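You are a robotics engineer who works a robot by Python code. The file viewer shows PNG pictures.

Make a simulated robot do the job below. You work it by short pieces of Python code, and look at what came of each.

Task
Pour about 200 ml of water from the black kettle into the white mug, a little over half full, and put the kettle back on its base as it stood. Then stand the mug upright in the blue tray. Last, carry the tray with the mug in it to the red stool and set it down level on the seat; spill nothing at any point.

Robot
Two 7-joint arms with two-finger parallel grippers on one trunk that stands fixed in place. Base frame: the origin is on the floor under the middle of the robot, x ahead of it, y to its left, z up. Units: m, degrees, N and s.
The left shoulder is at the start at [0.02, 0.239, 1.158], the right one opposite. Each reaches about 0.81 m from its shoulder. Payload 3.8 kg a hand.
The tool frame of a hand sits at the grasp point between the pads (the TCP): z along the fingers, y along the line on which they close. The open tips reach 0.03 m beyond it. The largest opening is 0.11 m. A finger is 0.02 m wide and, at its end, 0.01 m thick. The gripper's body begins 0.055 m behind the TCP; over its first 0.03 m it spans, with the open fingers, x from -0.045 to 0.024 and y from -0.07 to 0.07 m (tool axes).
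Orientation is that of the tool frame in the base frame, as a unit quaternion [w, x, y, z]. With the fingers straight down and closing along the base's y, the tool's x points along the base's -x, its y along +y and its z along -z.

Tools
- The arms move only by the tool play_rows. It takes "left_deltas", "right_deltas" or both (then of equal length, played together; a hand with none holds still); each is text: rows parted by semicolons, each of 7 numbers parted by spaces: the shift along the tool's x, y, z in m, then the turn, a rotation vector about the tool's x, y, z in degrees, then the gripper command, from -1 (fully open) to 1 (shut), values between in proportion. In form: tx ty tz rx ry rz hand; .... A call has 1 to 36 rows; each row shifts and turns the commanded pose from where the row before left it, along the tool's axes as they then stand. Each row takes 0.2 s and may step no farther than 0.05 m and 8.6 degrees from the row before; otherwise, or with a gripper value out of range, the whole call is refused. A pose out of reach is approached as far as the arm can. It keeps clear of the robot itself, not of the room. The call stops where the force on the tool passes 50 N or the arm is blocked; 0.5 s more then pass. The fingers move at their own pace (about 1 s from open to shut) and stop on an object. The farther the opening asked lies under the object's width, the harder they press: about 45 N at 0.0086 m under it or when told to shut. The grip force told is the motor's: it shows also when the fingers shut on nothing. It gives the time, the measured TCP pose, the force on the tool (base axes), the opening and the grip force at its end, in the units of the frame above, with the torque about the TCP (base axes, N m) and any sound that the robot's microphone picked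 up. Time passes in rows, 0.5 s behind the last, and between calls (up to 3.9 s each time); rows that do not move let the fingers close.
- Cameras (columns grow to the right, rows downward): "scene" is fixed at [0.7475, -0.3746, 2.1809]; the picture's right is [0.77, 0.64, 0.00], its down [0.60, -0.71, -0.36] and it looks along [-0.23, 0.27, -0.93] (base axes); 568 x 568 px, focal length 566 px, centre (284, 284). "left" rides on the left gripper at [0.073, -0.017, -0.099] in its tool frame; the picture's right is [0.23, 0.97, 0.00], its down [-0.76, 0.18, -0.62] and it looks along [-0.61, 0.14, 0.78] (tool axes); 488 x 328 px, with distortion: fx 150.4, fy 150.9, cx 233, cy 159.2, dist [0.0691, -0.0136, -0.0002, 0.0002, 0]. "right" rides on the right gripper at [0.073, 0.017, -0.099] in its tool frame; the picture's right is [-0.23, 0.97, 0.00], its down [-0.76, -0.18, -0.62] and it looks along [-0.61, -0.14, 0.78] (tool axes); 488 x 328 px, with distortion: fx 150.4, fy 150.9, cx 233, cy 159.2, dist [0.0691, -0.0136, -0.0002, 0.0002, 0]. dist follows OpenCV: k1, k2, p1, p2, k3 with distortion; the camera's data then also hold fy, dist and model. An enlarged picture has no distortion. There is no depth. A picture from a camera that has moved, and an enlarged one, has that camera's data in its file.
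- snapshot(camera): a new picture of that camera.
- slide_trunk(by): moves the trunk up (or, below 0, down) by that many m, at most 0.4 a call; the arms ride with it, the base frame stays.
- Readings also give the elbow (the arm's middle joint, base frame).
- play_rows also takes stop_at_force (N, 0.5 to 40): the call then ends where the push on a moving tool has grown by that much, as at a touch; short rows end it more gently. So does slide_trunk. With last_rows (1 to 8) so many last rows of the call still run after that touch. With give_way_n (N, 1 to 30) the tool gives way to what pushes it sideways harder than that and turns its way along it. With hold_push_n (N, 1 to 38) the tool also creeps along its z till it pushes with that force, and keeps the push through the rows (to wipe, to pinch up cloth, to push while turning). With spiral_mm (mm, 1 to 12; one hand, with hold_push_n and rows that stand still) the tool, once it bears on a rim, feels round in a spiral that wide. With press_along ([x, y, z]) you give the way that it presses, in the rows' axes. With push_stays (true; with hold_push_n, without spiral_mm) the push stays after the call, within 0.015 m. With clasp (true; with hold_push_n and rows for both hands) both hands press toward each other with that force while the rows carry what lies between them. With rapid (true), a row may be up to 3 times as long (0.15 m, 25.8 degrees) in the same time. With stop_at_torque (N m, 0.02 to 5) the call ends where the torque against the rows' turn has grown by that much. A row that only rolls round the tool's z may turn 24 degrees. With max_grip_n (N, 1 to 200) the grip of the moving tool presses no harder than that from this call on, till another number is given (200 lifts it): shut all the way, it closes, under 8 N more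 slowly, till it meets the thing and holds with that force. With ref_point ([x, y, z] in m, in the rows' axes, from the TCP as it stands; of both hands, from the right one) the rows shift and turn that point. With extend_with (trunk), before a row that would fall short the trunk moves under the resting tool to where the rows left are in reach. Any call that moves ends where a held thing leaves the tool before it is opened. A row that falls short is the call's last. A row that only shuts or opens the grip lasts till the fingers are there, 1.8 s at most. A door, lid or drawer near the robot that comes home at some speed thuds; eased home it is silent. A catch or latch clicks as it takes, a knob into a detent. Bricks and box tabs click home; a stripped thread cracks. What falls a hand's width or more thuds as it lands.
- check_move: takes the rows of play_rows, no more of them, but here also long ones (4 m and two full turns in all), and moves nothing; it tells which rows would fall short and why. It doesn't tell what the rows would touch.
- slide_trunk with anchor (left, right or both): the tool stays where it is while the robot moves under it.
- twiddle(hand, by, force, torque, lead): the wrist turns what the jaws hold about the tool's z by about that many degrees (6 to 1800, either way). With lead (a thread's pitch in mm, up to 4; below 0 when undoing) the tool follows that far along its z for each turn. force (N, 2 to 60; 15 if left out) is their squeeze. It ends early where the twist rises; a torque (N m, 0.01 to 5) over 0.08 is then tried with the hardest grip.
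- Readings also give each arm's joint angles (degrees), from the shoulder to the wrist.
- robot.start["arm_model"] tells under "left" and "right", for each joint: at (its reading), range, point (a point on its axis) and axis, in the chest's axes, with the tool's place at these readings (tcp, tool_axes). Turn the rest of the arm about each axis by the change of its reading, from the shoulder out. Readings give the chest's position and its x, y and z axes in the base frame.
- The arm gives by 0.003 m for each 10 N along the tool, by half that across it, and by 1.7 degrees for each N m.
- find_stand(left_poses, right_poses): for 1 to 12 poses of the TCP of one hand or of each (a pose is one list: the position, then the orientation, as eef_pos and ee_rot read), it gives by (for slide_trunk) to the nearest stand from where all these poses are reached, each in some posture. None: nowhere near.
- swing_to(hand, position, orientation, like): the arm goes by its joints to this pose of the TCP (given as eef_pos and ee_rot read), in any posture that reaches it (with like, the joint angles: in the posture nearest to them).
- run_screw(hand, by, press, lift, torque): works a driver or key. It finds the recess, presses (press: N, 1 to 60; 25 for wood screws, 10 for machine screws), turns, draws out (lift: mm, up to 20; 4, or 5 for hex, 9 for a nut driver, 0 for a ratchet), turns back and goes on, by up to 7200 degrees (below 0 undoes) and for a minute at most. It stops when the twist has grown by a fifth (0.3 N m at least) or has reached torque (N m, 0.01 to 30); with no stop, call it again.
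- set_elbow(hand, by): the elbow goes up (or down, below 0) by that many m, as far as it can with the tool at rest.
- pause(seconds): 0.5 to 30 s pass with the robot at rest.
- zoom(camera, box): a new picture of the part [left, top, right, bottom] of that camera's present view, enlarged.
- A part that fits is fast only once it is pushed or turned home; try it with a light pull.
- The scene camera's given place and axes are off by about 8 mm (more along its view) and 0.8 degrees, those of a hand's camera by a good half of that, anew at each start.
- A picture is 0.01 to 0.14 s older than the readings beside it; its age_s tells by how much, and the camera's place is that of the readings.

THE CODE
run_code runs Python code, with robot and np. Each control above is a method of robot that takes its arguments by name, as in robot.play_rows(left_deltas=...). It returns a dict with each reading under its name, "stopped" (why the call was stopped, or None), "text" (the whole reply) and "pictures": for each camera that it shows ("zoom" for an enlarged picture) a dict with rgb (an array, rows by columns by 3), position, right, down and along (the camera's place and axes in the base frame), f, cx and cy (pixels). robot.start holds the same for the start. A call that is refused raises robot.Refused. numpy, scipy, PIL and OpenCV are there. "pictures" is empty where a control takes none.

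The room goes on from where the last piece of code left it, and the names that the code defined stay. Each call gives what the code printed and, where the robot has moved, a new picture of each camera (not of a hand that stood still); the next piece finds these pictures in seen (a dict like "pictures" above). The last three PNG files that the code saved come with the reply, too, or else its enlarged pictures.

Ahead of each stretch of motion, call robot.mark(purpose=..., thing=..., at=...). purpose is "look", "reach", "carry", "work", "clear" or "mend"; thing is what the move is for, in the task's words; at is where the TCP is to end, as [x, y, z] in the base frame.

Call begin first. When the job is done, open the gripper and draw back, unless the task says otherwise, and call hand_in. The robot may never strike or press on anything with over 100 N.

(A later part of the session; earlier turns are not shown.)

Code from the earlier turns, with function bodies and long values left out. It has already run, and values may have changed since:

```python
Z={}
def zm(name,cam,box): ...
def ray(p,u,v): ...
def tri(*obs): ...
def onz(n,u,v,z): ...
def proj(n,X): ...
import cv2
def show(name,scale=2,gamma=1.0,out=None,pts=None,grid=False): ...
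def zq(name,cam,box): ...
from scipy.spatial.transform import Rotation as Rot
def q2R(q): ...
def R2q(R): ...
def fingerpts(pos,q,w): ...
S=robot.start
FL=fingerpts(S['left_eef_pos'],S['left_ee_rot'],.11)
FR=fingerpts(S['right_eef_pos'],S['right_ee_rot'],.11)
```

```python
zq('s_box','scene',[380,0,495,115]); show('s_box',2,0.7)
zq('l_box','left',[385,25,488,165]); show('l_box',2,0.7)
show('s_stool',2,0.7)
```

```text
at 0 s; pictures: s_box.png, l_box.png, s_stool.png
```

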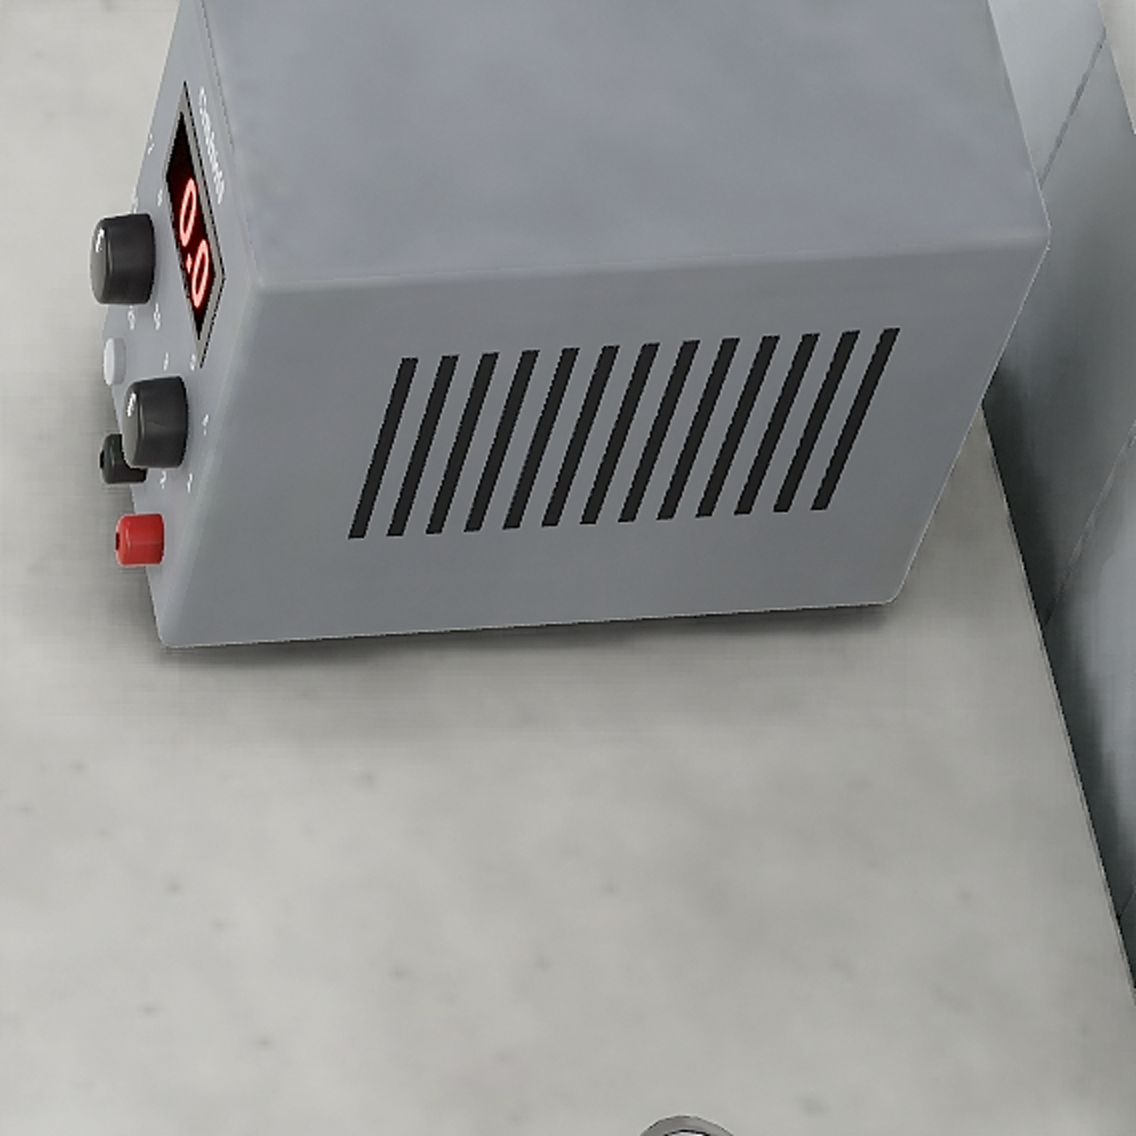

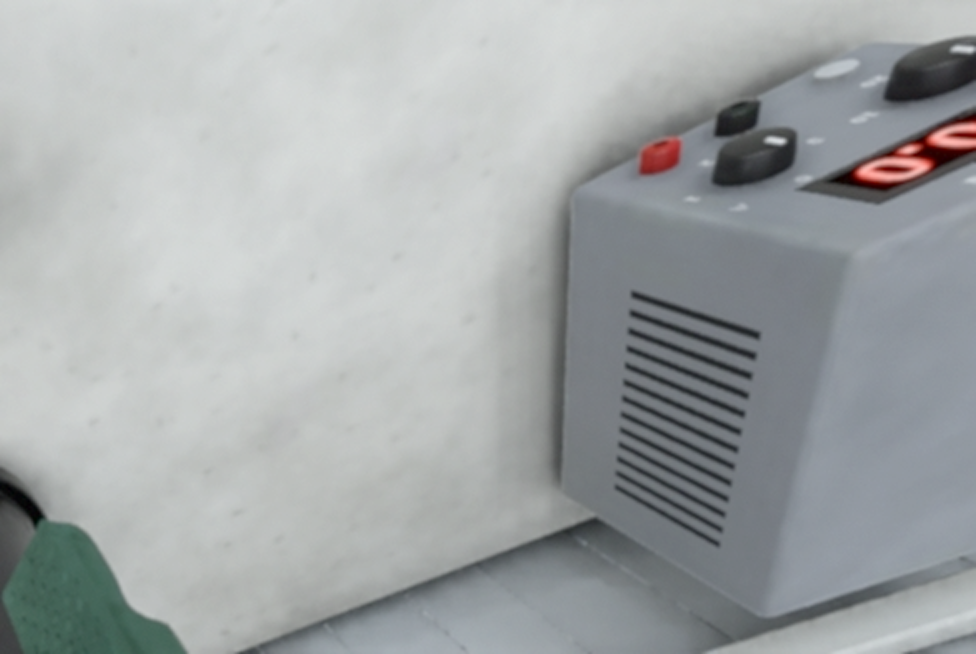

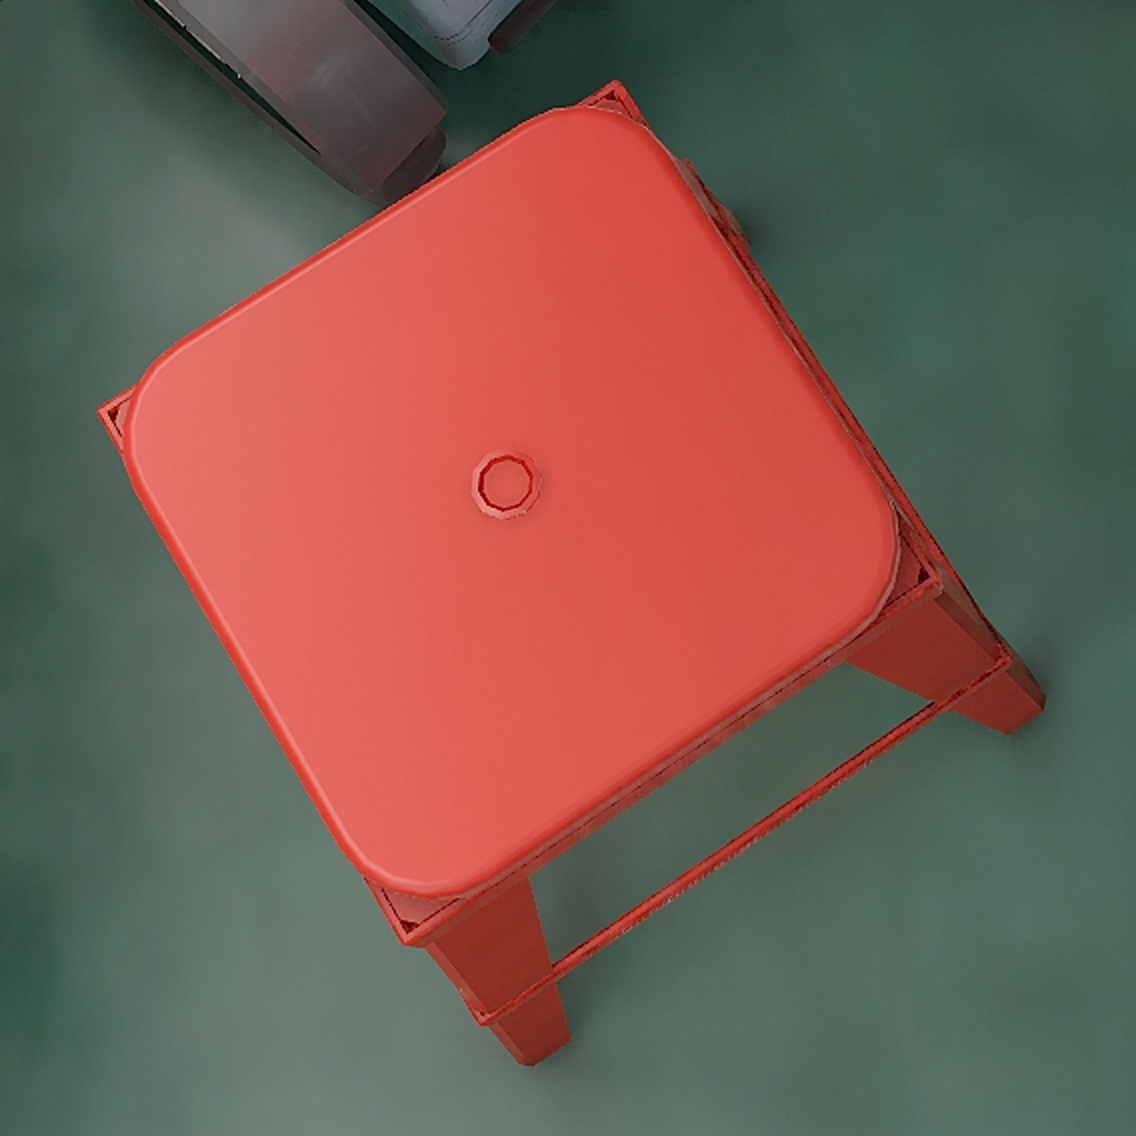

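```python
from scipy.optimize import least_squares
CORR={'s':np.zeros(6),'l':np.zeros(6),'r':np.zeros(6)}
def campose(n,corr=None):
    p=Z[n];c=(corr or CORR)[n[0]]
    R=np.stack([p['right'],p['down'],p['along']],1).astype(float)
    U,_,Vt=np.linalg.svd(R);R=U@Vt
    return np.array(p['position'])+R@c[:3],R@Rot.from_rotvec(c[3:]).as_matrix()
def proj(n,X,corr=None):
    p=Z[n];o,R=campose(n,corr);d=(np.array(X,float)-o)@R
    x=d[...,0]/d[...,2];y=d[...,1]/d[...,2]
    if p.get('dist') is not None:
        k1,k2,p1,p2,k3=p['dist'];r2=x*x+y*y;s=1+k1*r2+k2*r2*r2
        x,y=x*s+2*p1*x*y+p2*(r2+2*x*x),y*s+p1*(r2+2*y*y)+2*p2*x*y
        return np.stack([x*p['f']+p['cx'],y*p['fy']+p['cy']],-1)
    return np.stack([x*p['f']+p['cx'],y*p['f']+p['cy']],-1)
def ray(n,u,v):
    p=Z[n];o,R=campose(n)
    if p.get('dist') is not None:
        K=np.array([[p['f'],0,p['cx']],[0,p['fy'],p['cy']],[0,0,1.]])
        x,y=cv2.undistortPointsIter(np.array([[[u,v]]],float),K,np.array(p['dist'],float),None,None,(3,100,1e-9))[0,0]
    else:
        x=(u-p['cx'])/p['f']; y=(v-p['cy'])/p['f']
    d=R@np.array([x,y,1]);return o,d/np.linalg.norm(d)
def tri(*obs):
    A=np.zeros((3,3));b=np.zeros(3);R=[]
    for n,u,v in obs:
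        o,d=ray(n,u,v);R.append((o,d))
        M=np.eye(3)-np.outer(d,d);A+=M;b+=M@o
    X=np.linalg.solve(A,b)
    return X,[round(float(np.linalg.norm(np.cross(X-o,d))),4) for o,d in R]
def onz(n,u,v,z):
    o,d=ray(n,u,v);return o+d*(z-o[2])/d[2]
OBS={
'At':[('s_tray',114,380),('r_tray',319,124),('l_tray',299,121)],
'Ab':[('s_tray',101,437),('r_tray',305,96),('l_tray',344,84)],
'Bt':[('s_tray',593,89),('r_tray',746,145),('l_tray',696,302)],
'Bb':[('r_tray',694,116),('l_tray',708,258)],
'Ct':[('s_tray',1066,688),('r_tray',548,559),('l_tray',549,591)],
'Dt':[('s_tray',570,1014),('r_tray',244,548)],
'Sc':[('s_stool',506,484),('r_stool',461,389),('l_stool',187,229)],
'S1':[('s_stool',617,81),('r_stool',627,161),('l_stool',499,102)],
'S2':[('s_stool',941,585),('r_stool',689,559),('l_stool',508,554)],
'S3':[('s_stool',98,411),('r_stool',198,141)],
'w1':[('s_kettle',149,934),('r_sw',472,384),('l_k2',283,154)],
'w2':[('s_kettle',205,997),('r_sw',423,467),('l_k2',259,192)],
'w3':[('s_kettle',230,881),('r_sw',553,386),('l_k2',334,178)],
'w4':[('s_kettle',288,946),('r_sw',500,470),('l_k2',309,216)],
'knob':[('s_kettle',741,240),('l_k2',622,588)],
'mug':[('s_mug',581,416),('l_mug',519,356)],
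'v1':[('s_box',410,358),('l_box',760,336)],
'v2':[('s_box',356,538),('l_box',632,293)],
'v3':[('s_box',892,329),('l_box',719,546)],
'v4':[('s_box',819,509),('l_box',615,488)]}
OBS={k:[(n,u/2,v/2) for n,u,v in o] for k,o in OBS.items()}
def tp(S,h,p): return np.array(S[h+'_eef_pos'])+q2R(S[h+'_ee_rot'])@np.array(p)
KN=[('s_lf',372/2,961/2,tp(S,'left',[0,-.06,.03]),.0012),('s_rf',379/2,930/2,tp(S,'right',[0,-.06,.03]),.0012),
('r_tray',461/2,275/2,tp(S,'right',[.01,.055,.03]),.001),('r_tray',461/2,375/2,tp(S,'right',[-.01,.055,.03]),.001),
('l_tray',486/2,152/2,tp(S,'left',[.01,-.055,.03]),.001),('l_tray',489/2,275/2,tp(S,'left',[-.01,-.055,.03]),.001),
('l_k2',648/2,175/2,tp(S,'left',[.01,.055,.03]),.001),('l_k2',587/2,292/2,tp(S,'left',[-.01,.055,.03]),.001)]
SAMEZ=[['At','Bt','Ct','Dt'],['Ab','Bb'],['S1','S2','S3'],['v1','v3'],['v2','v4']]
def bundle():
    global PTS
    names=list(OBS);X0=np.array([tri(*OBS[k])[0] for k in names])
    def res(x,verb=False):
        corr={'s':x[:6],'l':x[6:12],'r':x[12:18]};P=dict(zip(names,x[18:].reshape(-1,3)));r=[]
        for k in names:
            for n,u,v in OBS[k]:
                e=(proj(n,P[k],corr)-[u,v]);r+=list(e/(1.5 if n[0]=='s' else 1.0))
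                if verb and np.abs(e).max()>2: print(k,n,e)
        for n,u,v,X,s in KN:
            dist=np.linalg.norm(X-Z[n]['position']);e=(proj(n,X,corr)-[u,v])/Z[n]['f']*dist;r+=list(e/s)
            if verb: print(n,e*1000)
        for g in SAMEZ:
            z=np.array([P[k][2] for k in g]);r+=list((z-z.mean())/.0005)
        r+=list(x[:3]/[.006,.006,.01])+list(x[3:6]/np.radians(.6))
        for i in (6,12): r+=list(x[i:i+3]/.003)+list(x[i+3:i+6]/np.radians(.35))
        return np.array(r)
    s=least_squares(res,np.r_[CORR['s'],CORR['l'],CORR['r'],X0.ravel()],loss='soft_l1',x_scale=.001)
    res(s.x,True);x=s.x
    for i,k in enumerate('slr'): CORR[k]=x[6*i:6*i+6];print(k,CORR[k][:3]*1000,np.degrees(CORR[k][3:]))
    PTS=dict(zip(names,x[18:].reshape(-1,3)))
    sd=np.sqrt(np.diag(np.linalg.inv(s.jac.T@s.jac)))[18:].reshape(-1,3)
    for k,e in zip(names,sd): print(k,PTS[k],(e*1000).round(1))
    print(s.cost)
bundle()
```

```text
s_lf [ 0.6417 -1.1344]
s_rf [ 0.3505 -0.4236]
r_tray [-0.4    -0.6487]
r_tray [-0.4547 -0.0564]
l_tray [ 0.0379 -0.2471]
l_tray [0.1901 0.9008]
l_k2 [ 0.0429 -0.376 ]
l_k2 [-0.5258  0.5561]
s [ 4.6471  2.7673 16.3226] [-0.0547  0.1549 -0.4328]
l [3.9965 1.9094 0.5847] [-0.5028 -0.0965  0.2665]
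r [-1.6401  0.465  -4.2047] [ 0.0743 -0.3098  0.2792]
At [0.4598 0.1239 0.808 ] [1.3 1.6 2. ]
Ab [0.459  0.1241 0.7597] [1.6 1.6 2.4]
Bt [0.5155 0.3137 0.808 ] [1.5 1.6 2. ]
Bb [0.5147 0.3142 0.7599] [1.9 1.9 2.4]
Ct [0.7608 0.2411 0.8079] [2.3 2.1 2.1]
Dt [0.7043 0.0504 0.808 ] [2.2 2.  2.1]
Sc [ 0.4102 -0.3362  0.5381] [2.8 3.7 4.6]
S1 [ 0.3105 -0.1586  0.5053] [2.5 3.1 4.4]
S2 [ 0.5885 -0.2384  0.5052] [3.  3.5 4.4]
S3 [ 0.2322 -0.4364  0.5053] [3.2 4.4 4.4]
w1 [0.4866 0.441  0.7977] [1.6 1.7 2.3]
w2 [0.51   0.4349 0.7977] [1.7 1.8 2.3]
w3 [0.4936 0.4674 0.7983] [1.7 1.8 2.3]
w4 [0.5176 0.4615 0.798 ] [1.7 1.8 2.3]
knob [0.521  0.5667 0.9984] [1.7 1.6 2. ]
mug [0.3273 0.4288 0.8522] [1.3 1.2 2. ]
v1 [0.2412 0.854  0.89  ] [2.4 3.9 3.9]
v2 [0.241  0.8542 0.8187] [2.5 4.4 4.6]
v3 [0.3428 0.9558 0.89  ] [2.6 4.4 3.9]
v4 [0.3428 0.9559 0.8188] [2.7 4.9 4.6]
15.374254683546202
at 0 s; pictures: none, as the robot has not moved
```

```python
def circ(c,r,z,n=60):
    t=np.linspace(0,2*np.pi,n,endpoint=False);return np.stack([c[0]+r*np.cos(t),c[1]+r*np.sin(t),np.full(n,z)],1)
def fitcirc(obs,z0,fixz=False):
    def res(x):
        z=z0 if fixz else x[3]
        return [np.linalg.norm(onz(n,u,v,z)[:2]-x[:2])-x[2] for n,u,v in obs]+[(x[3]-z0)*1e-4]
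    P=np.array([onz(n,u,v,z0) for n,u,v in obs]);c=P.mean(0)
    s=least_squares(res,[c[0],c[1],.05,z0]);return s.x,np.abs(s.fun).max()
def O(n,l,s=2): return [(n,u/s,v/s) for u,v in l]
print('lid',fitcirc(O('s_kettle',[(531,210),(484,300),(497,400),(560,492),(650,543),(880,525),(945,455),(968,370),(930,255),(855,188)])+O('l_k2',[(420,580),(430,525),(480,474),(560,443),(640,441)]),.975))
print('base top',fitcirc(O('s_kettle',[(310,540),(230,630),(192,760),(215,860),(330,985),(450,1040),(570,1052),(800,945),(848,830)])+O('l_k2',[(310,260),(370,150),(500,102),(600,125)])+O('r_sw',[(448,570),(550,360),(700,225),(900,112)]),.785))
print('base bottom',fitcirc(O('s_kettle',[(177,800),(205,900),(300,1015),(430,1080),(560,1095)])+O('l_k2',[(370,127),(500,77),(590,102)])+O('r_sw',[(404,560),(520,325),(680,190),(830,118)]),.76))
print('mug rim out',fitcirc(O('s_mug',[(202,205),(290,134),(379,210),(290,282),(228,154),(352,262),(352,157),(226,257)],1)+O('l_mug',[(172,180),(260,87),(347,170),(255,269),(198,243),(322,237)],1),.852))
print('mug rim in',fitcirc(O('s_mug',[(211,205),(290,141),(371,210),(290,275)],1)+O('l_mug',[(181,180),(260,97),(338,170),(255,260)],1),.852))
print('mug bottom out',fitcirc(O('s_mug',[(190,320),(205,354),(240,378),(320,369),(340,346)],1)+O('l_mug',[(245,54),(200,73),(285,67),(180,102)],1),.76,True))
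print('mug floor',fitcirc(O('s_mug',[(245,254),(270,250),(300,257),(318,268)],1)+O('l_mug',[(200,186),(245,202),(285,181),(306,130)],1),.767))
for z in (.965,.97,.975,.98):
    print(z,'lip',onz('s_kettle',662/2,83/2,z),'lidcorners',onz('s_kettle',531/2,210/2,z),onz('s_kettle',855/2,188/2,z),'hinge',onz('s_kettle',773/2,562/2,z))
```

```text
lid (array([0.5311, 0.5582, 0.059 , 0.9743]), np.float64(0.0015298678619252506))
base top (array([0.5308, 0.5571, 0.0886, 0.783 ]), np.float64(0.0019110882272687368))
base bottom (array([0.5309, 0.5571, 0.0883, 0.7609]), np.float64(0.002469476485050512))
mug rim out (array([0.3282, 0.4286, 0.0398, 0.8542]), np.float64(0.0011728336649261817))
mug rim in (array([0.3286, 0.4285, 0.0358, 0.8545]), np.float64(0.0009099240493799163))
mug bottom out (array([0.328 , 0.429 , 0.0368, 0.76  ]), np.float64(0.0007751424849238783))
mug floor (array([0.329 , 0.4289, 0.0336, 0.7681]), np.float64(0.0002891001765002038))
0.965 lip [0.473  0.6203 0.965 ] lidcorners [0.47   0.5677 0.965 ] [0.5272 0.6253 0.965 ] hinge [0.5727 0.5219 0.965 ]
0.97 lip [0.4741 0.6162 0.97  ] lidcorners [0.4712 0.5638 0.97  ] [0.5281 0.6212 0.97  ] hinge [0.5734 0.5182 0.97  ]
0.975 lip [0.4753 0.612  0.975 ] lidcorners [0.4723 0.5599 0.975 ] [0.529 0.617 0.975] hinge [0.5741 0.5144 0.975 ]
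0.98 lip [0.4764 0.6079 0.98  ] lidcorners [0.4735 0.556  0.98  ] [0.5299 0.6129 0.98  ] hinge [0.5749 0.5107 0.98  ]
at 0 s; pictures: none, as the robot has not moved
```

```python
KC=np.array([.531,.5575,0]);hd=np.array([np.cos(np.radians(-45)),np.sin(np.radians(-45)),0]);hn=np.array([-hd[1],hd[0],0])
def onplane(n,u,v,P0,N):
    o,d=ray(n,u,v);return o+d*((P0-o)@N)/(d@N)
def rz(n,u,v):
    X=onplane(n,u/2,v/2,KC,hn);return np.array([(X-KC)@hd,X[2]])
print('right outer');print(np.array([rz('r_handle',*p) for p in [(495,198),(440,258),(400,315),(396,355),(420,392),(500,432),(620,488),(720,528),(800,542),(880,541),(970,523)]]))
print('right inner');print(np.array([rz('r_handle',*p) for p in [(577,228),(520,288),(492,320),(495,343),(600,382),(730,428),(820,455),(900,448),(970,413)]]))
print('left outer');print(np.array([rz('l_k2',*p) for p in [(338,345),(280,388),(254,435),(258,510),(263,565)]]))
print('left inner');print(np.array([rz('l_k2',*p) for p in [(356,384),(305,417),(294,440),(302,505),(313,570),(335,573),(405,542)]]))
for k in ['w1','w2','w3','w4','knob']: print(k,(PTS[k]-KC)@hd,(PTS[k]-KC)@hn)
```

```text
right outer
[[0.0768 0.7973]
 [0.0989 0.8036]
 [0.119  0.813 ]
 [0.1302 0.8257]
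 [0.1366 0.8436]
 [0.1363 0.873 ]
 [0.1351 0.9103]
 [0.1328 0.9355]
 [0.1275 0.9496]
 [0.1197 0.9592]
 [0.1084 0.9657]]
right inner
[[0.0772 0.827 ]
 [0.0982 0.833 ]
 [0.1095 0.8368]
 [0.115  0.8448]
 [0.113  0.8777]
 [0.1104 0.9122]
 [0.1078 0.9319]
 [0.0995 0.941 ]
 [0.0869 0.9421]]
left outer
[[0.0845 0.797 ]
 [0.1199 0.8093]
 [0.1364 0.8353]
 [0.1355 0.887 ]
 [0.1338 0.9211]]
left inner
[[0.0775 0.8319]
 [0.1069 0.8389]
 [0.1139 0.8514]
 [0.1121 0.8954]
 [0.109  0.935 ]
 [0.0987 0.9412]
 [0.0652 0.9395]]
w1 0.05099290641969571 -0.11382669761793916
w2 0.07185402138154502 -0.10158677071643665
w3 0.03720518954233521 -0.09016066372298227
w4 0.05837582609702311 -0.07737638146930038
knob -0.013575206321113205 -0.0005240771298934669
at 0 s; pictures: none, as the robot has not moved
```

```python
P0=np.array(S['left_eef_pos']);R0=q2R(S['left_ee_rot'])
def tl(X): return R0.T@(X-P0)
for p in [(325,555),(528,688),(915,312),(772,590),(685,535),(880,490)]:
    print(p,tl(onz('s_lf',p[0]/2,p[1]/2,P0[2]+.055)))
# finger profile on its side face (tool x=-0.01)
for p in [(398,1000),(429,972),(412,908),(400,905),(418,755),(460,715),(422,712),(461,675),(425,660),(456,630)]:
    print('fing',p,tl(onplane('s_lf',p[0]/2,p[1]/2,P0+R0@[-.0105,0,0],R0[:,0])))
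for p in [(316,945),(325,865),(308,855),(320,705),(306,682),(322,600)]:
    print('fing+',p,tl(onplane('s_lf',p[0]/2,p[1]/2,P0+R0@[.0105,0,0],R0[:,0])))
for p in [(528,688),(545,607),(560,490),(950,110),(932,228),(915,312)]:
    print('body',p,tl(onplane('s_lf',p[0]/2,p[1]/2,P0+R0@[-.024,0,0],R0[:,0])))
for p in [(279,5),(292,150),(310,300),(335,565),(482,45),(565,370)]:
    print('table',onz('scene0',*p,.76))
print('bottle',onz('scene0',515,415,.76))
# kettle body silhouette
def silr(n,u,v):
    o,d=ray(n,u/2,v/2);t=((KC-o)[:2]@d[:2])/(d[:2]@d[:2]);X=o+d*t;return np.linalg.norm((X-KC)[:2]).round(4),X[2].round(4)
for a in [('s_kettle',470,298),('s_kettle',400,408),('s_kettle',320,535),('s_kettle',265,635),('s_kettle',925,520),('s_kettle',885,640),('s_kettle',848,745),('r_handle',600,245),('r_handle',750,278),('r_handle',900,311),('l_k2',400,520),('l_k2',360,400)]: print(a,silr(*a))
```

```text
(325, 555) [ 0.0226 -0.0561 -0.0549]
(528, 688) [-0.0218 -0.0556 -0.0549]
(915, 312) [-0.0229  0.0532 -0.0551]
(772, 590) [-0.041  -0.0116 -0.055 ]
(685, 535) [-0.0222 -0.012  -0.055 ]
(880, 490) [-0.0421  0.0178 -0.055 ]
fing (398, 1000) [-0.0105 -0.0667  0.0275]
fing (429, 972) [-0.0105 -0.0575  0.0285]
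fing (412, 908) [-0.0105 -0.0659  0.0025]
fing (400, 905) [-0.0105 -0.0699 -0.0022]
fing (418, 755) [-0.0105 -0.07   -0.0421]
fing (460, 715) [-0.0105 -0.0583 -0.0417]
fing (422, 712) [-0.0105 -0.0704 -0.0534]
fing (461, 675) [-0.0105 -0.0596 -0.053 ]
fing (425, 660) [-0.0105 -0.0715 -0.0674]
fing (456, 630) [-0.0105 -0.063  -0.0672]
fing+ (316, 945) [ 0.0105 -0.0642  0.0317]
fing+ (325, 865) [ 0.0105 -0.064   0.0095]
fing+ (308, 855) [ 0.0105 -0.0698  0.0013]
fing+ (320, 705) [ 0.0105 -0.0708 -0.0393]
fing+ (306, 682) [ 0.0105 -0.0758 -0.0497]
fing+ (322, 600) [ 0.0105 -0.0734 -0.0679]
body (528, 688) [-0.024  -0.0591 -0.0597]
body (545, 607) [-0.024  -0.0574 -0.0781]
body (560, 490) [-0.024  -0.0579 -0.1064]
body (950, 110) [-0.024   0.049  -0.1058]
body (932, 228) [-0.024   0.0511 -0.0773]
body (915, 312) [-0.024   0.0512 -0.0575]
table [-0.2421  0.7816  0.76  ]
table [0.151 0.381 0.76 ]
table [0.4864 0.0563 0.76  ]
table [ 0.9275 -0.3919  0.76  ]
table [0.3563 1.075  0.76  ]
table [1.0936 0.3292 0.76  ]
bottle [1.0574 0.1519 0.76  ]
('s_kettle', 470, 298) (np.float64(0.0611), np.float64(0.9609))
('s_kettle', 400, 408) (np.float64(0.067), np.float64(0.912))
('s_kettle', 320, 535) (np.float64(0.074), np.float64(0.8518))
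('s_kettle', 265, 635) (np.float64(0.078), np.float64(0.8021))
('s_kettle', 925, 520) (np.float64(0.0617), np.float64(0.9494))
('s_kettle', 885, 640) (np.float64(0.0676), np.float64(0.9015))
('s_kettle', 848, 745) (np.float64(0.0726), np.float64(0.8567))
('r_handle', 600, 245) (np.float64(0.0765), np.float64(0.821))
('r_handle', 750, 278) (np.float64(0.0718), np.float64(0.8621))
('r_handle', 900, 311) (np.float64(0.0679), np.float64(0.8966))
('l_k2', 400, 520) (np.float64(0.0617), np.float64(0.9475))
('l_k2', 360, 400) (np.float64(0.0709), np.float64(0.8757))
at 0 s; pictures: none, as the robot has not moved
```

```python
from scipy.spatial import cKDTree
from scipy.spatial.transform import Slerp
AM=S['arm_model'];UP=np.array([0,0,1.])
def rv(a,deg): a=np.array(a,float);return Rot.from_rotvec(a/np.linalg.norm(a)*np.radians(deg)).as_matrix()
def dirv(a): return np.array([np.cos(np.radians(a)),np.sin(np.radians(a)),0])
def ori(yaw,pitch):
    z=np.cos(np.radians(pitch))*dirv(yaw)-np.sin(np.radians(pitch))*UP;y=dirv(yaw+90);return np.stack([np.cross(y,z),y,z],1)
def fk(h,q,cz=1.1579):
    m=AM[h];R=np.eye(3);t=np.zeros(3);pts=[]
    for i in range(7):
        p=np.array(m['point'][i]);pts.append(R@p+t)
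        Ri=rv(m['axis'][i],q[i]-m['at'][i]);t=t+R@(p-Ri@p);R=R@Ri
    c=np.array([0,0,cz]);return R@np.array(m['tcp'])+t+c,R@np.array(m['tool_axes']).T,np.array(pts)+c
def ik(h,p,R,q0,cz=1.1579):
    rg=np.array(AM[h]['range']);q0=np.clip(q0,rg[:,0]+.01,rg[:,1]-.01)
    def res(q):
        a,b,_=fk(h,q,cz);return np.r_[(a-p)*1000,Rot.from_matrix(b.T@R).as_rotvec()*300,(q-q0)*.01]
    s=least_squares(res,q0,bounds=(rg[:,0],rg[:,1]));return s.x,np.linalg.norm(s.fun[:6])
def box(x,y,z,d=.004):
    g=np.meshgrid(*[np.linspace(a,b,max(2,int(abs(b-a)/d)+1)) for a,b in (x,y,z)]);return np.stack([a.ravel() for a in g],1)
def grip_pts(w):
    return {'body':box((-.024,.024),(-.057,.057),(-.107,-.055)),'box':box((-.045,-.024),(-.02,.02),(-.1,-.058)),
     'fing':np.vstack([box((-.01,.01),(s*w/2,s*(w/2+.015)),(-.045,.03),.002) for s in (-1,1)]),
     'carr':np.vstack([box((-.013,.013),(s*w/2,s*(w/2+.02)),(-.067,-.042),.002) for s in (-1,1)])}
HP=np.array([(.07,.811),(.10,.818),(.12,.827),(.1255,.845),(.1245,.875),(.1225,.911),(.119,.936),(.108,.950),(.09,.954),(.055,.953)])
def dens(P,n=20): return np.vstack([np.linspace(P[i],P[i+1],n) for i in range(len(P)-1)])
HC=np.array([KC+r*hd+z*UP for r,z in dens(HP)]);HT=cKDTree(HC)
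def kdist(P):
    r=np.linalg.norm((P-KC)[:,:2],axis=1)-(.0785-.112*(np.minimum(P[:,2],.97)-.8));dz=P[:,2]-.98
    b=np.where(dz>0,np.hypot(np.maximum(r,0),dz),r)
    return round(b.min(),4),round(HT.query(P)[0].min()-.011,4)
for t in (45,50,55,60):
  for zc in (.885,.895,.905):
    R=ori(45,t);c=KC+hd*np.interp(zc,HP[3:7,1],HP[3:7,0])+zc*UP;p=c-R[:,2]*.008
    print(t,zc,{k:kdist(v@R.T+p) for k,v in grip_pts(.022).items()},ik('left',p,R,np.array(S['left_joint angles']))[0].round(0))
```

```text
45 0.885 {'body': (np.float64(0.0103), np.float64(0.0166)), 'box': (np.float64(0.0448), np.float64(0.0083)), 'fing': (np.float64(0.0268), np.float64(-0.0008)), 'carr': (np.float64(0.0326), np.float64(0.0161))} [-66. 147.  18.  80.  63. -38. 115.]
45 0.895 {'body': (np.float64(0.0109), np.float64(0.0167)), 'box': (np.float64(0.045), np.float64(0.0151)), 'fing': (np.float64(0.0274), np.float64(-0.0008)), 'carr': (np.float64(0.0332), np.float64(0.0153))} [-66. 147.  19.  79.  65. -39. 113.]
45 0.905 {'body': (np.float64(0.0115), np.float64(0.0193)), 'box': (np.float64(0.0446), np.float64(0.022)), 'fing': (np.float64(0.0279), np.float64(-0.0016)), 'carr': (np.float64(0.0337), np.float64(0.0152))} [-66. 147.  20.  78.  66. -40. 111.]
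50 0.885 {'body': (np.float64(0.0087), np.float64(0.0111)), 'box': (np.float64(0.0442), np.float64(0.0044)), 'fing': (np.float64(0.0266), np.float64(-0.0009)), 'carr': (np.float64(0.0318), np.float64(0.0121))} [-66. 147.  18.  77.  74. -36. 104.]
50 0.895 {'body': (np.float64(0.0092), np.float64(0.0116)), 'box': (np.float64(0.0442), np.float64(0.0118)), 'fing': (np.float64(0.0271), np.float64(-0.0011)), 'carr': (np.float64(0.0324), np.float64(0.0112))} [-66. 147.  19.  76.  76. -37. 102.]
50 0.905 {'body': (np.float64(0.0098), np.float64(0.0155)), 'box': (np.float64(0.0439), np.float64(0.0193)), 'fing': (np.float64(0.0277), np.float64(-0.0019)), 'carr': (np.float64(0.033), np.float64(0.0112))} [-66. 147.  20.  75.  77. -38. 100.]
55 0.885 {'body': (np.float64(0.0073), np.float64(0.0055)), 'box': (np.float64(0.0437), np.float64(0.0009)), 'fing': (np.float64(0.0264), np.float64(-0.001)), 'carr': (np.float64(0.0311), np.float64(0.0081))} [-66. 147.  18.  74.  86. -35.  93.]
55 0.895 {'body': (np.float64(0.0079), np.float64(0.0067)), 'box': (np.float64(0.0439), np.float64(0.0088)), 'fing': (np.float64(0.027), np.float64(-0.0013)), 'carr': (np.float64(0.0317), np.float64(0.007))} [-66. 147.  19.  73.  88. -36.  91.]
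55 0.905 {'body': (np.float64(0.0084), np.float64(0.0122)), 'box': (np.float64(0.0435), np.float64(0.0168)), 'fing': (np.float64(0.0275), np.float64(-0.0022)), 'carr': (np.float64(0.0323), np.float64(0.007))} [-66. 147.  20.  72.  89. -37.  89.]
60 0.885 {'body': (np.float64(0.0063), np.float64(-0.0003)), 'box': (np.float64(0.0433), np.float64(-0.0022)), 'fing': (np.float64(0.0263), np.float64(-0.0011)), 'carr': (np.float64(0.0306), np.float64(0.0038))} [-66. 147.  18.  71.  99. -35.  81.]
60 0.895 {'body': (np.float64(0.0068), np.float64(0.0021)), 'box': (np.float64(0.0439), np.float64(0.0062)), 'fing': (np.float64(0.0269), np.float64(-0.0018)), 'carr': (np.float64(0.0311), np.float64(0.0027))} [-66. 147.  19.  70. 100. -36.  79.]
60 0.905 {'body': (np.float64(0.0072), np.float64(0.0096)), 'box': (np.float64(0.0434), np.float64(0.0146)), 'fing': (np.float64(0.0274), np.float64(-0.0026)), 'carr': (np.float64(0.0317), np.float64(0.0028))} [-66. 147.  20.  69. 101. -38.  77.]
at 0 s; pictures: none, as the robot has not moved
```

```python
CUR={h:[np.array(S[h+'_eef_pos']),q2R(S[h+'_ee_rot']),-1.] for h in('left','right')}
def rowtxt(p0,R0,poses):
    out=[]
    for p,R,g in poses:
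        d=R0.T@(p-p0);w=np.degrees(Rot.from_matrix(R0.T@R).as_rotvec())
        out.append(' '.join(['%.5f'%a for a in d]+['%.4f'%a for a in w]+['%.4f'%g]));p0,R0=p,R
    return '; '.join(out)
ZG=.893;RG=ori(45,50);CG=KC+hd*.1235+ZG*UP;PG=CG-RG[:,2]*.008
LIP=KC-hd*.080+.972*UP;MUG=np.array([.3284,.4287,0])
def kpose(lip,yaw,tilt,PG=PG,RG=RG):
    Rk=rv(UP,yaw-135)@rv(dirv(225),tilt);return lip+Rk@(PG-LIP),Rk@RG
for yaw in (150,165,180,195):
    poses=[(PG-dirv(45)*.07+UP*.03,RG,0),(PG,RG,0),(PG+UP*.05,RG,0)]+[(*kpose(MUG+UP*z,yaw,t),0) for z,t in((.98,20),(.92,50),(.88,65),(.87,80),(.87,90))]
    r=robot.check_move(left_deltas=rowtxt(*CUR['left'][:2],poses));print(yaw,r['text'])
    for q in ([30,30,0,70,0,-50,0],[30,60,0,70,90,-50,0],[20,100,20,80,120,-50,50]):
        q=np.array(q,float);print(' seed')
        for p,R,g in poses[1:]:
            q,e=ik('left',p,R,q);print('   ',q.round(0),round(e,1),fk('left',q)[2][3].round(2),fk('left',q)[2][5].round(2))
```

```text
150 left hand would fall short: row 2, 7, 8 (row 2: joint 1, 2 at its end (1 is at the shoulder); short by 0.025 m and 0.0 degrees; the last pose is in reach with the trunk moved by 0.05 m; with extend_with the robot looks for a place from which the rows are in reach)
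 seed
    [ 42.  15.   5.  71. -14. -81.  31.] 0.0 [0.25 0.32 0.95] [0.53 0.38 1.04]
    [ 46.  15.   5.  74. -13. -87.  29.] 0.0 [0.26 0.33 0.96] [0.53 0.38 1.09]
    [  31.   -3.    1.  113.  -29. -104.   49.] 0.0 [0.21 0.22 0.9 ] [0.41 0.24 1.12]
    [ 24.  -7.  13. 130. -13. -91.  55.] 0.0 [0.18 0.2  0.88] [0.33 0.28 1.12]
    [ 17. -10.  21. 138.   0. -80.  58.] 0.0 [0.14 0.2  0.86] [0.28 0.31 1.1 ]
    [ 11.  -8.  30. 144.  17. -72.  63.] 2.6 [0.11 0.21 0.85] [0.24 0.34 1.08]
    [  5.  -5.  36. 144.  30. -62.  67.] 16.6 [0.07 0.23 0.84] [0.21 0.37 1.07]
 seed
    [ 47.  36. -30.  71.  14. -80.  55.] 0.0 [0.24 0.42 0.99] [0.53 0.38 1.04]
    [ 51.  37. -29.  74.  16. -86.  53.] 0.0 [0.24 0.42 1.01] [0.53 0.38 1.09]
    [  37.   28.  -24.  113.    2. -112.   84.] 0.0 [0.22 0.38 0.94] [0.41 0.24 1.12]
    [ 22.  28.  -7. 130.   3. -94.  93.] 0.0 [0.16 0.39 0.9 ] [0.33 0.28 1.12]
    [  8.  26.   4. 138.   4. -78.  97.] 0.0 [0.09 0.38 0.88] [0.28 0.31 1.1 ]
    [ -3.  23.  17. 144.  10. -63. 101.] 2.6 [0.03 0.37 0.86] [0.24 0.34 1.08]
    [ -6.  13.  28. 144.  22. -52.  90.] 16.6 [0.02 0.32 0.85] [0.21 0.37 1.07]
 seed
    [ 52.  41. -43.  71.  23. -78.  62.] 0.0 [0.24 0.44 1.02] [0.53 0.38 1.04]
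    [ 56.  43. -42.  74.  25. -84.  60.] 0.0 [0.24 0.44 1.04] [0.53 0.38 1.09]
    [  43.   37.  -35.  113.   13. -110.   96.] 0.0 [0.22 0.42 0.98] [0.41 0.24 1.12]
    [ 26.  43. -18. 130.  10. -92. 109.] 0.0 [0.15 0.45 0.95] [0.33 0.28 1.12]
    [  8.  43.  -4. 138.   6. -77. 116.] 0.0 [0.08 0.46 0.93] [0.28 0.31 1.1 ]
    [ -7.  38.  12. 144.   5. -61. 120.] 2.6 [0.02 0.44 0.91] [0.24 0.34 1.08]
    [-13.  27.  24. 144.  12. -47. 112.] 16.6 [-0.02  0.4   0.88] [0.21 0.37 1.07]
165 left hand would fall short: row 2, 6, 7, 8 (row 2: joint 1, 2 at its end (1 is at the shoulder); short by 0.025 m and 0.0 degrees; the last pose is in reach with the trunk moved by 0.05 m; with extend_with the robot looks for a place from which the rows are in reach)
 seed
    [ 42.  15.   5.  71. -14. -81.  31.] 0.0 [0.25 0.32 0.95] [0.53 0.38 1.04]
    [ 46.  15.   5.  74. -13. -87.  29.] 0.0 [0.26 0.33 0.96] [0.53 0.38 1.09]
    [  37.   -0.    5.  101.  -35. -102.   59.] 0.0 [0.24 0.24 0.92] [0.46 0.26 1.12]
    [ 28.  -4.  12. 122. -25. -88.  67.] 0.0 [0.2  0.22 0.89] [0.37 0.29 1.12]
    [ 18.  -6.  17. 132. -17. -76.  72.] 0.0 [0.15 0.21 0.86] [0.31 0.3  1.1 ]
    [ 11.  -7.  22. 141.  -6. -66.  76.] 0.0 [0.11 0.21 0.85] [0.26 0.32 1.08]
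    [  3.   0.  23. 144.  -3. -56.  90.] 10.8 [0.06 0.25 0.84] [0.23 0.33 1.07]
 seed
    [ 47.  36. -30.  71.  14. -80.  55.] 0.0 [0.24 0.42 0.99] [0.53 0.38 1.04]
    [ 51.  37. -29.  74.  16. -86.  53.] 0.0 [0.24 0.42 1.01] [0.53 0.38 1.09]
    [  41.   27.  -22.  101.   -3. -112.   89.] 0.0 [0.23 0.38 0.96] [0.46 0.26 1.12]
    [ 27.  30. -10. 122.  -6. -97. 102.] 0.0 [0.18 0.39 0.92] [0.37 0.29 1.12]
    [ 14.  29.  -2. 132.  -9. -85. 109.] 0.0 [0.12 0.4  0.89] [0.31 0.3  1.1 ]
    [  2.  27.   7. 141. -12. -72. 116.] 0.0 [0.06 0.39 0.87] [0.26 0.32 1.08]
    [ -8.  35.  10. 144. -17. -63. 135.] 10.8 [0.01 0.43 0.89] [0.23 0.33 1.07]
 seed
    [ 52.  41. -43.  71.  23. -78.  62.] 0.0 [0.24 0.44 1.02] [0.53 0.38 1.04]
    [ 56.  43. -42.  74.  25. -84.  60.] 0.0 [0.24 0.44 1.04] [0.53 0.38 1.09]
    [  46.   36.  -34.  101.    9. -112.  100.] 0.0 [0.23 0.41 0.99] [0.46 0.26 1.12]
    [ 32.  42. -22. 122.   3. -98. 116.] 0.0 [0.17 0.45 0.96] [0.37 0.29 1.12]
    [ 17.  46. -13. 132.  -4. -87. 127.] 0.0 [0.11 0.46 0.95] [0.31 0.3  1.1 ]
    [  1.  45.  -0. 141. -12. -76. 135.] 0.0 [0.05 0.47 0.93] [0.26 0.32 1.08]
    [-11.  52.   5. 144. -21. -69. 154.] 10.8 [0.01 0.49 0.96] [0.23 0.33 1.07]
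180 left hand would fall short: row 2, 6, 7, 8 (row 2: joint 1, 2 at its end (1 is at the shoulder); short by 0.025 m and 0.0 degrees; another posture of the arm reaches the last pose; with extend_with the robot looks for a place from which the rows are in reach)
 seed
    [ 42.  15.   5.  71. -14. -81.  31.] 0.0 [0.25 0.32 0.95] [0.53 0.38 1.04]
    [ 46.  15.   5.  74. -13. -87.  29.] 0.0 [0.26 0.33 0.96] [0.53 0.38 1.09]
    [  42.    4.    7.   90.  -40. -102.   70.] 0.0 [0.26 0.26 0.94] [0.49 0.3  1.12]
    [ 31.   1.  11. 113. -35. -88.  79.] 0.0 [0.21 0.25 0.9 ] [0.4  0.3  1.12]
    [ 21.  -1.  13. 125. -32. -77.  87.] 0.0 [0.16 0.24 0.87] [0.35 0.3  1.1 ]
    [ 13.  -3.  15. 136. -29. -66.  93.] 0.0 [0.12 0.23 0.85] [0.29 0.3  1.08]
    [  7.  -5.  18. 142. -27. -58.  99.] 0.0 [0.09 0.22 0.84] [0.26 0.3  1.07]
 seed
    [ 47.  36. -30.  71.  14. -80.  55.] 0.0 [0.24 0.42 0.99] [0.53 0.38 1.04]
    [ 51.  37. -29.  74.  16. -86.  53.] 0.0 [0.24 0.42 1.01] [0.53 0.38 1.09]
    [  45.   28.  -21.   90.   -6. -113.   95.] 0.0 [0.25 0.38 0.97] [0.49 0.3  1.12]
    [  32.   32.  -13.  113.  -12. -102.  110.] 0.0 [0.19 0.4  0.94] [0.4  0.3  1.12]
    [ 20.  33.  -8. 125. -18. -93. 120.] 0.0 [0.14 0.41 0.91] [0.35 0.3  1.1 ]
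    [  8.  33.  -2. 136. -26. -84. 129.] 0.0 [0.09 0.42 0.9 ] [0.29 0.3  1.08]
    [  0.  32.   2. 142. -32. -78. 136.] 0.0 [0.05 0.41 0.89] [0.26 0.3  1.07]
 seed
    [ 52.  41. -43.  71.  23. -78.  62.] 0.0 [0.24 0.44 1.02] [0.53 0.38 1.04]
    [ 56.  43. -42.  74.  25. -84.  60.] 0.0 [0.24 0.44 1.04] [0.53 0.38 1.09]
    [  50.   36.  -33.   90.    6. -113.  106.] 0.0 [0.24 0.42 1.  ] [0.49 0.3  1.12]
    [  37.   43.  -24.  113.   -2. -103.  122.] 0.0 [0.19 0.45 0.98] [0.4  0.3  1.12]
    [ 24.  47. -20. 125. -10. -96. 135.] 0.0 [0.14 0.47 0.96] [0.35 0.3  1.1 ]
    [ 12.  51. -13. 136. -20. -92. 146.] 0.0 [0.09 0.48 0.96] [0.29 0.3  1.08]
    [  2.  52.  -8. 142. -29. -89. 154.] 0.0 [0.06 0.49 0.96] [0.26 0.3  1.07]
195 left hand would fall short: row 2, 5, 6, 7, 8 (row 2: joint 1, 2 at its end (1 is at the shoulder); short by 0.025 m and 0.0 degrees; another posture of the arm reaches the last pose; with extend_with the robot looks for a place from which the rows are in reach)
 seed
    [ 42.  15.   5.  71. -14. -81.  31.] 0.0 [0.25 0.32 0.95] [0.53 0.38 1.04]
    [ 46.  15.   5.  74. -13. -87.  29.] 0.0 [0.26 0.33 0.96] [0.53 0.38 1.09]
    [  47.    9.    9.   79.  -43. -104.   80.] 0.0 [0.27 0.29 0.96] [0.52 0.35 1.12]
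    [ 35.   7.  10. 105. -42. -92.  91.] 0.0 [0.23 0.28 0.91] [0.43 0.33 1.12]
    [ 24.   5.  10. 117. -44. -82. 100.] 0.0 [0.18 0.27 0.88] [0.38 0.31 1.1 ]
    [ 15.   4.  10. 129. -47. -74. 109.] 0.0 [0.13 0.27 0.86] [0.33 0.3  1.08]
    [  9.   3.   9. 136. -50. -67. 117.] 0.0 [0.1  0.26 0.84] [0.29 0.29 1.07]
 seed
    [ 47.  36. -30.  71.  14. -80.  55.] 0.0 [0.24 0.42 0.99] [0.53 0.38 1.04]
    [ 51.  37. -29.  74.  16. -86.  53.] 0.0 [0.24 0.42 1.01] [0.53 0.38 1.09]
    [  49.   30.  -20.   79.   -9. -114.  102.] 0.0 [0.25 0.39 0.99] [0.52 0.35 1.12]
    [  36.   34.  -15.  105.  -17. -107.  117.] 0.0 [0.2  0.42 0.96] [0.43 0.33 1.12]
    [  25.   37.  -13.  117.  -24. -101.  128.] 0.0 [0.16 0.43 0.93] [0.38 0.31 1.1 ]
    [ 16.  39. -11. 129. -34. -98. 138.] 0.0 [0.12 0.44 0.92] [0.33 0.3  1.08]
    [  9.  40. -10. 136. -42. -96. 144.] 0.0 [0.09 0.44 0.92] [0.29 0.29 1.07]
 seed
    [ 52.  41. -43.  71.  23. -78.  62.] 0.0 [0.24 0.44 1.02] [0.53 0.38 1.04]
    [ 56.  43. -42.  74.  25. -84.  60.] 0.0 [0.24 0.44 1.04] [0.53 0.38 1.09]
    [  53.   37.  -32.   79.    4. -115.  111.] 0.0 [0.25 0.42 1.02] [0.52 0.35 1.12]
    [  41.   44.  -27.  105.   -6. -109.  129.] 0.0 [0.2  0.45 0.99] [0.43 0.33 1.12]
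    [  30.   48.  -25.  117.  -14. -106.  141.] 0.0 [0.16 0.47 0.98] [0.38 0.31 1.1 ]
    [  22.   52.  -23.  129.  -25. -106.  151.] 0.0 [0.12 0.49 0.98] [0.33 0.3  1.08]
    [  16.   55.  -23.  136.  -33. -107.  158.] 0.0 [0.1  0.5  0.98] [0.29 0.29 1.07]
at 0 s; pictures: scene
```

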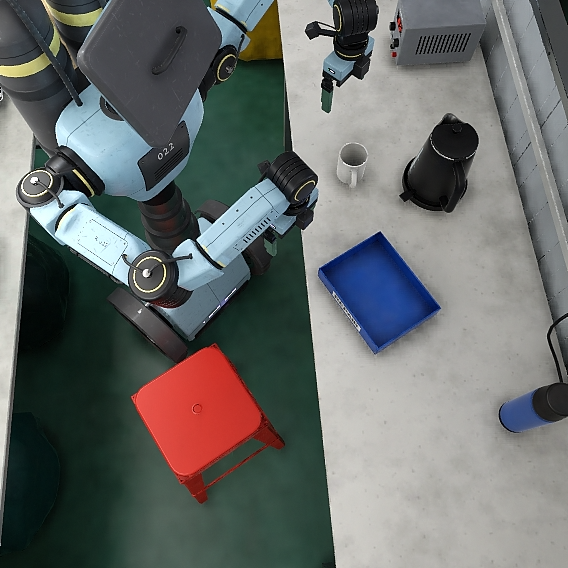

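```python
def handcam(h,p,R,name):
    p0=Z[h+'0'];Rs=q2R(S[h+'_ee_rot']);M=R@Rs.T
    d=dict(p0);d['position']=p+M@(p0['position']-np.array(S[h+'_eef_pos']))
    for k in('right','down','along'): d[k]=M@p0[k]
    Z[name]=d
for t in (50,60,70,80):
    p,R=kpose(MUG+UP*.875+np.array([.015,0,0]),180,t);handcam('left',p,R,'l_sim')
    uv=proj('l_sim',circ(MUG,.036,.854));print(t,Z['l_sim']['position'],uv.min(0),uv.max(0),proj('l_sim',MUG+UP*.875+np.array([.015,0,0])))
for cz in (1.158,1.24,1.28,1.32):
    print(cz);q=np.array([47,36,-30,71,14,-80,55.])
    poses=[(PG-dirv(45)*.07+UP*.03,RG,0),(PG,RG,0),(PG+UP*.05,RG,0)]+[(*kpose(MUG+UP*z,y,t),0) for z,y,t in((.98,165,20),(.92,175,50),(.88,175,65),(.87,175,80),(.87,175,90))]
    for p,R,g in poses:
        q,e=ik('left',p,R,q,cz);print('   ',q.round(0),round(e,1),fk('left',q,cz)[2][3].round(2),fk('left',q,cz)[2][5].round(2))
TC=(PTS['At']+PTS['Bt']+PTS['Ct']+PTS['Dt'])/4;e1=(PTS['Dt']+PTS['Ct']-PTS['At']-PTS['Bt'])/2;e2=(PTS['Bt']+PTS['Ct']-PTS['At']-PTS['Dt'])/2
print(TC,np.linalg.norm(e1),np.linalg.norm(e2),np.degrees(np.arctan2(e1[1],e1[0])),np.degrees(np.arctan2(e2[1],e2[0])))
TY=-16.5;SC=PTS['Sc'].copy()
for pitch in (40,50,60):
  for nm,c,z in (('table',TC,.80),('stool',SC,.578)):
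    L=[list(c*[1,1,0]+dirv(TY+90)*.097+UP*z)+R2q(ori(TY,pitch))];Rr=[list(c*[1,1,0]-dirv(TY+90)*.097+UP*z)+R2q(ori(TY,pitch))]
    print(pitch,nm,robot.find_stand(left_poses=[[float(a) for a in L[0]]],right_poses=[[float(a) for a in Rr[0]]])['text'])
```

```text
50 [0.5217 0.3046 1.0159] [410.932  237.9922] [536.043  318.0018] [445.8185 276.6701]
60 [0.4945 0.3046 1.0447] [412.8725 239.7721] [534.9731 328.304 ] [445.8185 276.6701]
70 [0.4627 0.3046 1.0684] [414.0808 242.4182] [533.6409 337.818 ] [445.8185 276.6701]
80 [0.4273 0.3046 1.0862] [414.4319 245.8579] [532.1035 346.3132] [445.8185 276.6701]
1.158
    [ 42.  39. -29.  92.  14. -95.  61.] 0.0 [0.21 0.43 0.98] [0.48 0.33 1.07]
    [ 47.  36. -30.  71.  14. -80.  55.] 0.0 [0.24 0.42 0.99] [0.53 0.38 1.04]
    [ 51.  37. -29.  74.  16. -86.  53.] 0.0 [0.24 0.42 1.01] [0.53 0.38 1.09]
    [  41.   27.  -22.  101.   -3. -112.   89.] 0.0 [0.23 0.38 0.96] [0.46 0.26 1.12]
    [  30.   30.  -11.  116.  -11. -100.  106.] 0.0 [0.19 0.4  0.93] [0.39 0.3  1.12]
    [ 18.  31.  -6. 127. -16. -89. 115.] 0.0 [0.13 0.4  0.9 ] [0.34 0.3  1.1 ]
    [  6.  30.   1. 138. -22. -79. 124.] 0.0 [0.08 0.4  0.88] [0.28 0.31 1.08]
    [ -2.  28.   6. 144. -27. -71. 130.] 0.0 [0.04 0.39 0.87] [0.24 0.31 1.07]
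1.24
    [ 35.  37. -31.  85.  10. -84.  65.] 0.0 [0.2  0.42 1.04] [0.48 0.33 1.07]
    [ 43.  33. -32.  62.  11. -69.  58.] 0.0 [0.23 0.4  1.05] [0.53 0.38 1.04]
    [ 45.  35. -30.  68.  13. -76.  56.] 0.0 [0.23 0.41 1.07] [0.53 0.38 1.09]
    [  32.   26.  -23.   98.   -6. -102.   94.] 0.0 [0.2  0.37 1.01] [0.46 0.26 1.12]
    [ 20.  29. -12. 112. -16. -89. 112.] 0.0 [0.15 0.39 0.98] [0.39 0.3  1.12]
    [  7.  29.  -7. 122. -23. -77. 124.] 0.0 [0.09 0.39 0.96] [0.34 0.3  1.1 ]
    [ -5.  28.  -1. 131. -32. -67. 135.] 0.0 [0.03 0.39 0.95] [0.28 0.31 1.08]
    [-13.  25.   4. 136. -40. -58. 145.] 0.0 [-0.02  0.38  0.95] [0.24 0.31 1.07]
1.28
    [ 33.  35. -32.  81.   8. -79.  66.] 0.0 [0.19 0.41 1.07] [0.48 0.33 1.07]
    [ 43.  30. -33.  55.   9. -63.  60.] 0.0 [0.23 0.39 1.09] [0.53 0.38 1.04]
    [ 44.  33. -31.  63.  11. -71.  58.] 0.0 [0.23 0.4  1.1 ] [0.53 0.38 1.09]
    [ 29.  25. -23.  94.  -8. -97.  96.] 0.0 [0.19 0.36 1.03] [0.46 0.26 1.12]
    [ 16.  28. -12. 109. -19. -83. 116.] 0.0 [0.13 0.38 1.01] [0.39 0.3  1.12]
    [  4.  28.  -8. 118. -27. -72. 128.] 0.0 [0.07 0.39 1.  ] [0.34 0.3  1.1 ]
    [ -8.  26.  -2. 126. -38. -61. 141.] 0.0 [0.01 0.38 0.99] [0.28 0.31 1.08]
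    [-16.  23.   2. 131. -48. -53. 152.] 0.0 [-0.04  0.37  0.99] [0.24 0.31 1.07]
1.32
    [ 32.  33. -33.  75.   6. -73.  68.] 0.0 [0.19 0.4  1.1 ] [0.48 0.33 1.07]
    [ 43.  27. -34.  45.   7. -55.  61.] 0.0 [0.24 0.37 1.12] [0.53 0.38 1.04]
    [ 43.  31. -33.  57.   9. -64.  60.] 0.0 [0.23 0.39 1.13] [0.53 0.38 1.09]
    [ 26.  24. -23.  90. -10. -91.  98.] 0.0 [0.18 0.36 1.06] [0.46 0.26 1.12]
    [ 13.  26. -13. 105. -22. -78. 119.] 0.0 [0.12 0.37 1.04] [0.39 0.3  1.12]
    [  1.  26.  -9. 113. -31. -66. 133.] 0.0 [0.06 0.38 1.03] [0.34 0.3  1.1 ]
    [-11.  25.  -3. 121. -44. -56. 148.] 0.0 [-0.    0.37  1.03] [0.28 0.31 1.08]
    [-18.  22.   1. 125. -55. -49. 161.] 0.0 [-0.05  0.36  1.03] [0.24 0.31 1.07]
[0.6101 0.1823 0.808 ] 0.25552853296084455 0.19837765204704882 -16.62294307571187 73.57237941788378
40 table by: -0.2
40 stool by: None
50 table by: -0.2
50 stool by: None
60 table by: -0.2
60 stool by: None
at 0 s; pictures: scene
```

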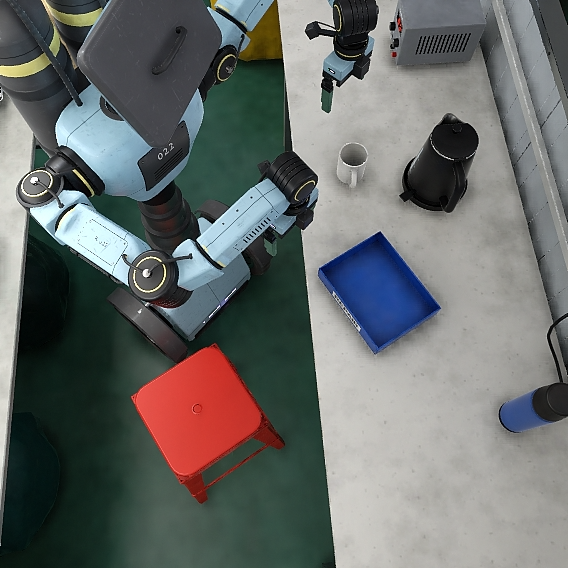

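```python
PRE=PG-dirv(45)*.08+UP*.06
q1,e=ik('left',PRE,RG,np.array([42,36,-26,92,10,-95,58.]));print(PRE,q1,e)
q0=np.array(S['left_joint angles'])
for s in np.linspace(0,1,11):
    p,R,J=fk('left',q0+(q1-q0)*s)
    G=np.vstack(list(grip_pts(.11).values()))@R.T+p
    print(round(s,1),p,R[:,2],J[3],kdist(G),G[:,2].min().round(3),G[:,1].min().round(3))
```

```text
[0.5581 0.41   0.9591] [  42.1831   36.6254  -24.5377   95.0622   12.6684 -100.4892   57.6141] 0.0002034210516116792
0.0 [0.3021 0.3677 1.1676] [ 0.     -0.0007 -1.    ] [0.0437 0.515  1.3252] (np.float64(0.247), np.float64(0.3163)) 1.138 0.293
0.1 [0.3231 0.4156 1.1531] [ 0.1099  0.0164 -0.9938] [0.0366 0.5369 1.2832] (np.float64(0.2126), np.float64(0.2875)) 1.122 0.338
0.2 [0.3424 0.4579 1.1314] [ 0.1945  0.0448 -0.9799] [0.0359 0.552  1.2385] (np.float64(0.1808), np.float64(0.2601)) 1.1 0.379
0.3 [0.3618 0.492  1.1035] [ 0.2554  0.0812 -0.9634] [0.0418 0.56   1.1927] (np.float64(0.1481), np.float64(0.2139)) 1.071 0.412
0.4 [0.3827 0.5157 1.0715] [ 0.2962  0.1232 -0.9471] [0.0543 0.5606 1.1478] (np.float64(0.1015), np.float64(0.1668)) 1.038 0.435
0.5 [0.4062 0.5276 1.0381] [ 0.3225  0.1692 -0.9313] [0.0728 0.5539 1.1054] (np.float64(0.0561), np.float64(0.1217)) 1.005 0.446
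0.6 [0.4328 0.5272 1.0066] [ 0.3405  0.2189 -0.9144] [0.0967 0.54   1.0671] (np.float64(0.0205), np.float64(0.0813)) 0.974 0.444
0.7 [0.4624 0.5143 0.9803] [ 0.357   0.2725 -0.8935] [0.1247 0.5192 1.0344] (np.float64(0.013), np.float64(0.0528)) 0.948 0.427
0.8 [0.4943 0.4898 0.9621] [ 0.3782  0.3303 -0.8648] [0.1554 0.4921 1.0083] (np.float64(-0.006), np.float64(0.0436)) 0.931 0.398
0.9 [0.5268 0.4546 0.9544] [ 0.4096  0.3917 -0.8239] [0.1873 0.4592 0.9896] (np.float64(-0.0144), np.float64(0.041)) 0.924 0.358
1.0 [0.5581 0.41   0.9591] [ 0.4545  0.4545 -0.766 ] [0.2186 0.4213 0.9788] (np.float64(0.0165), np.float64(0.0481)) 0.93 0.308
at 0 s; pictures: none, as the robot has not moved
```

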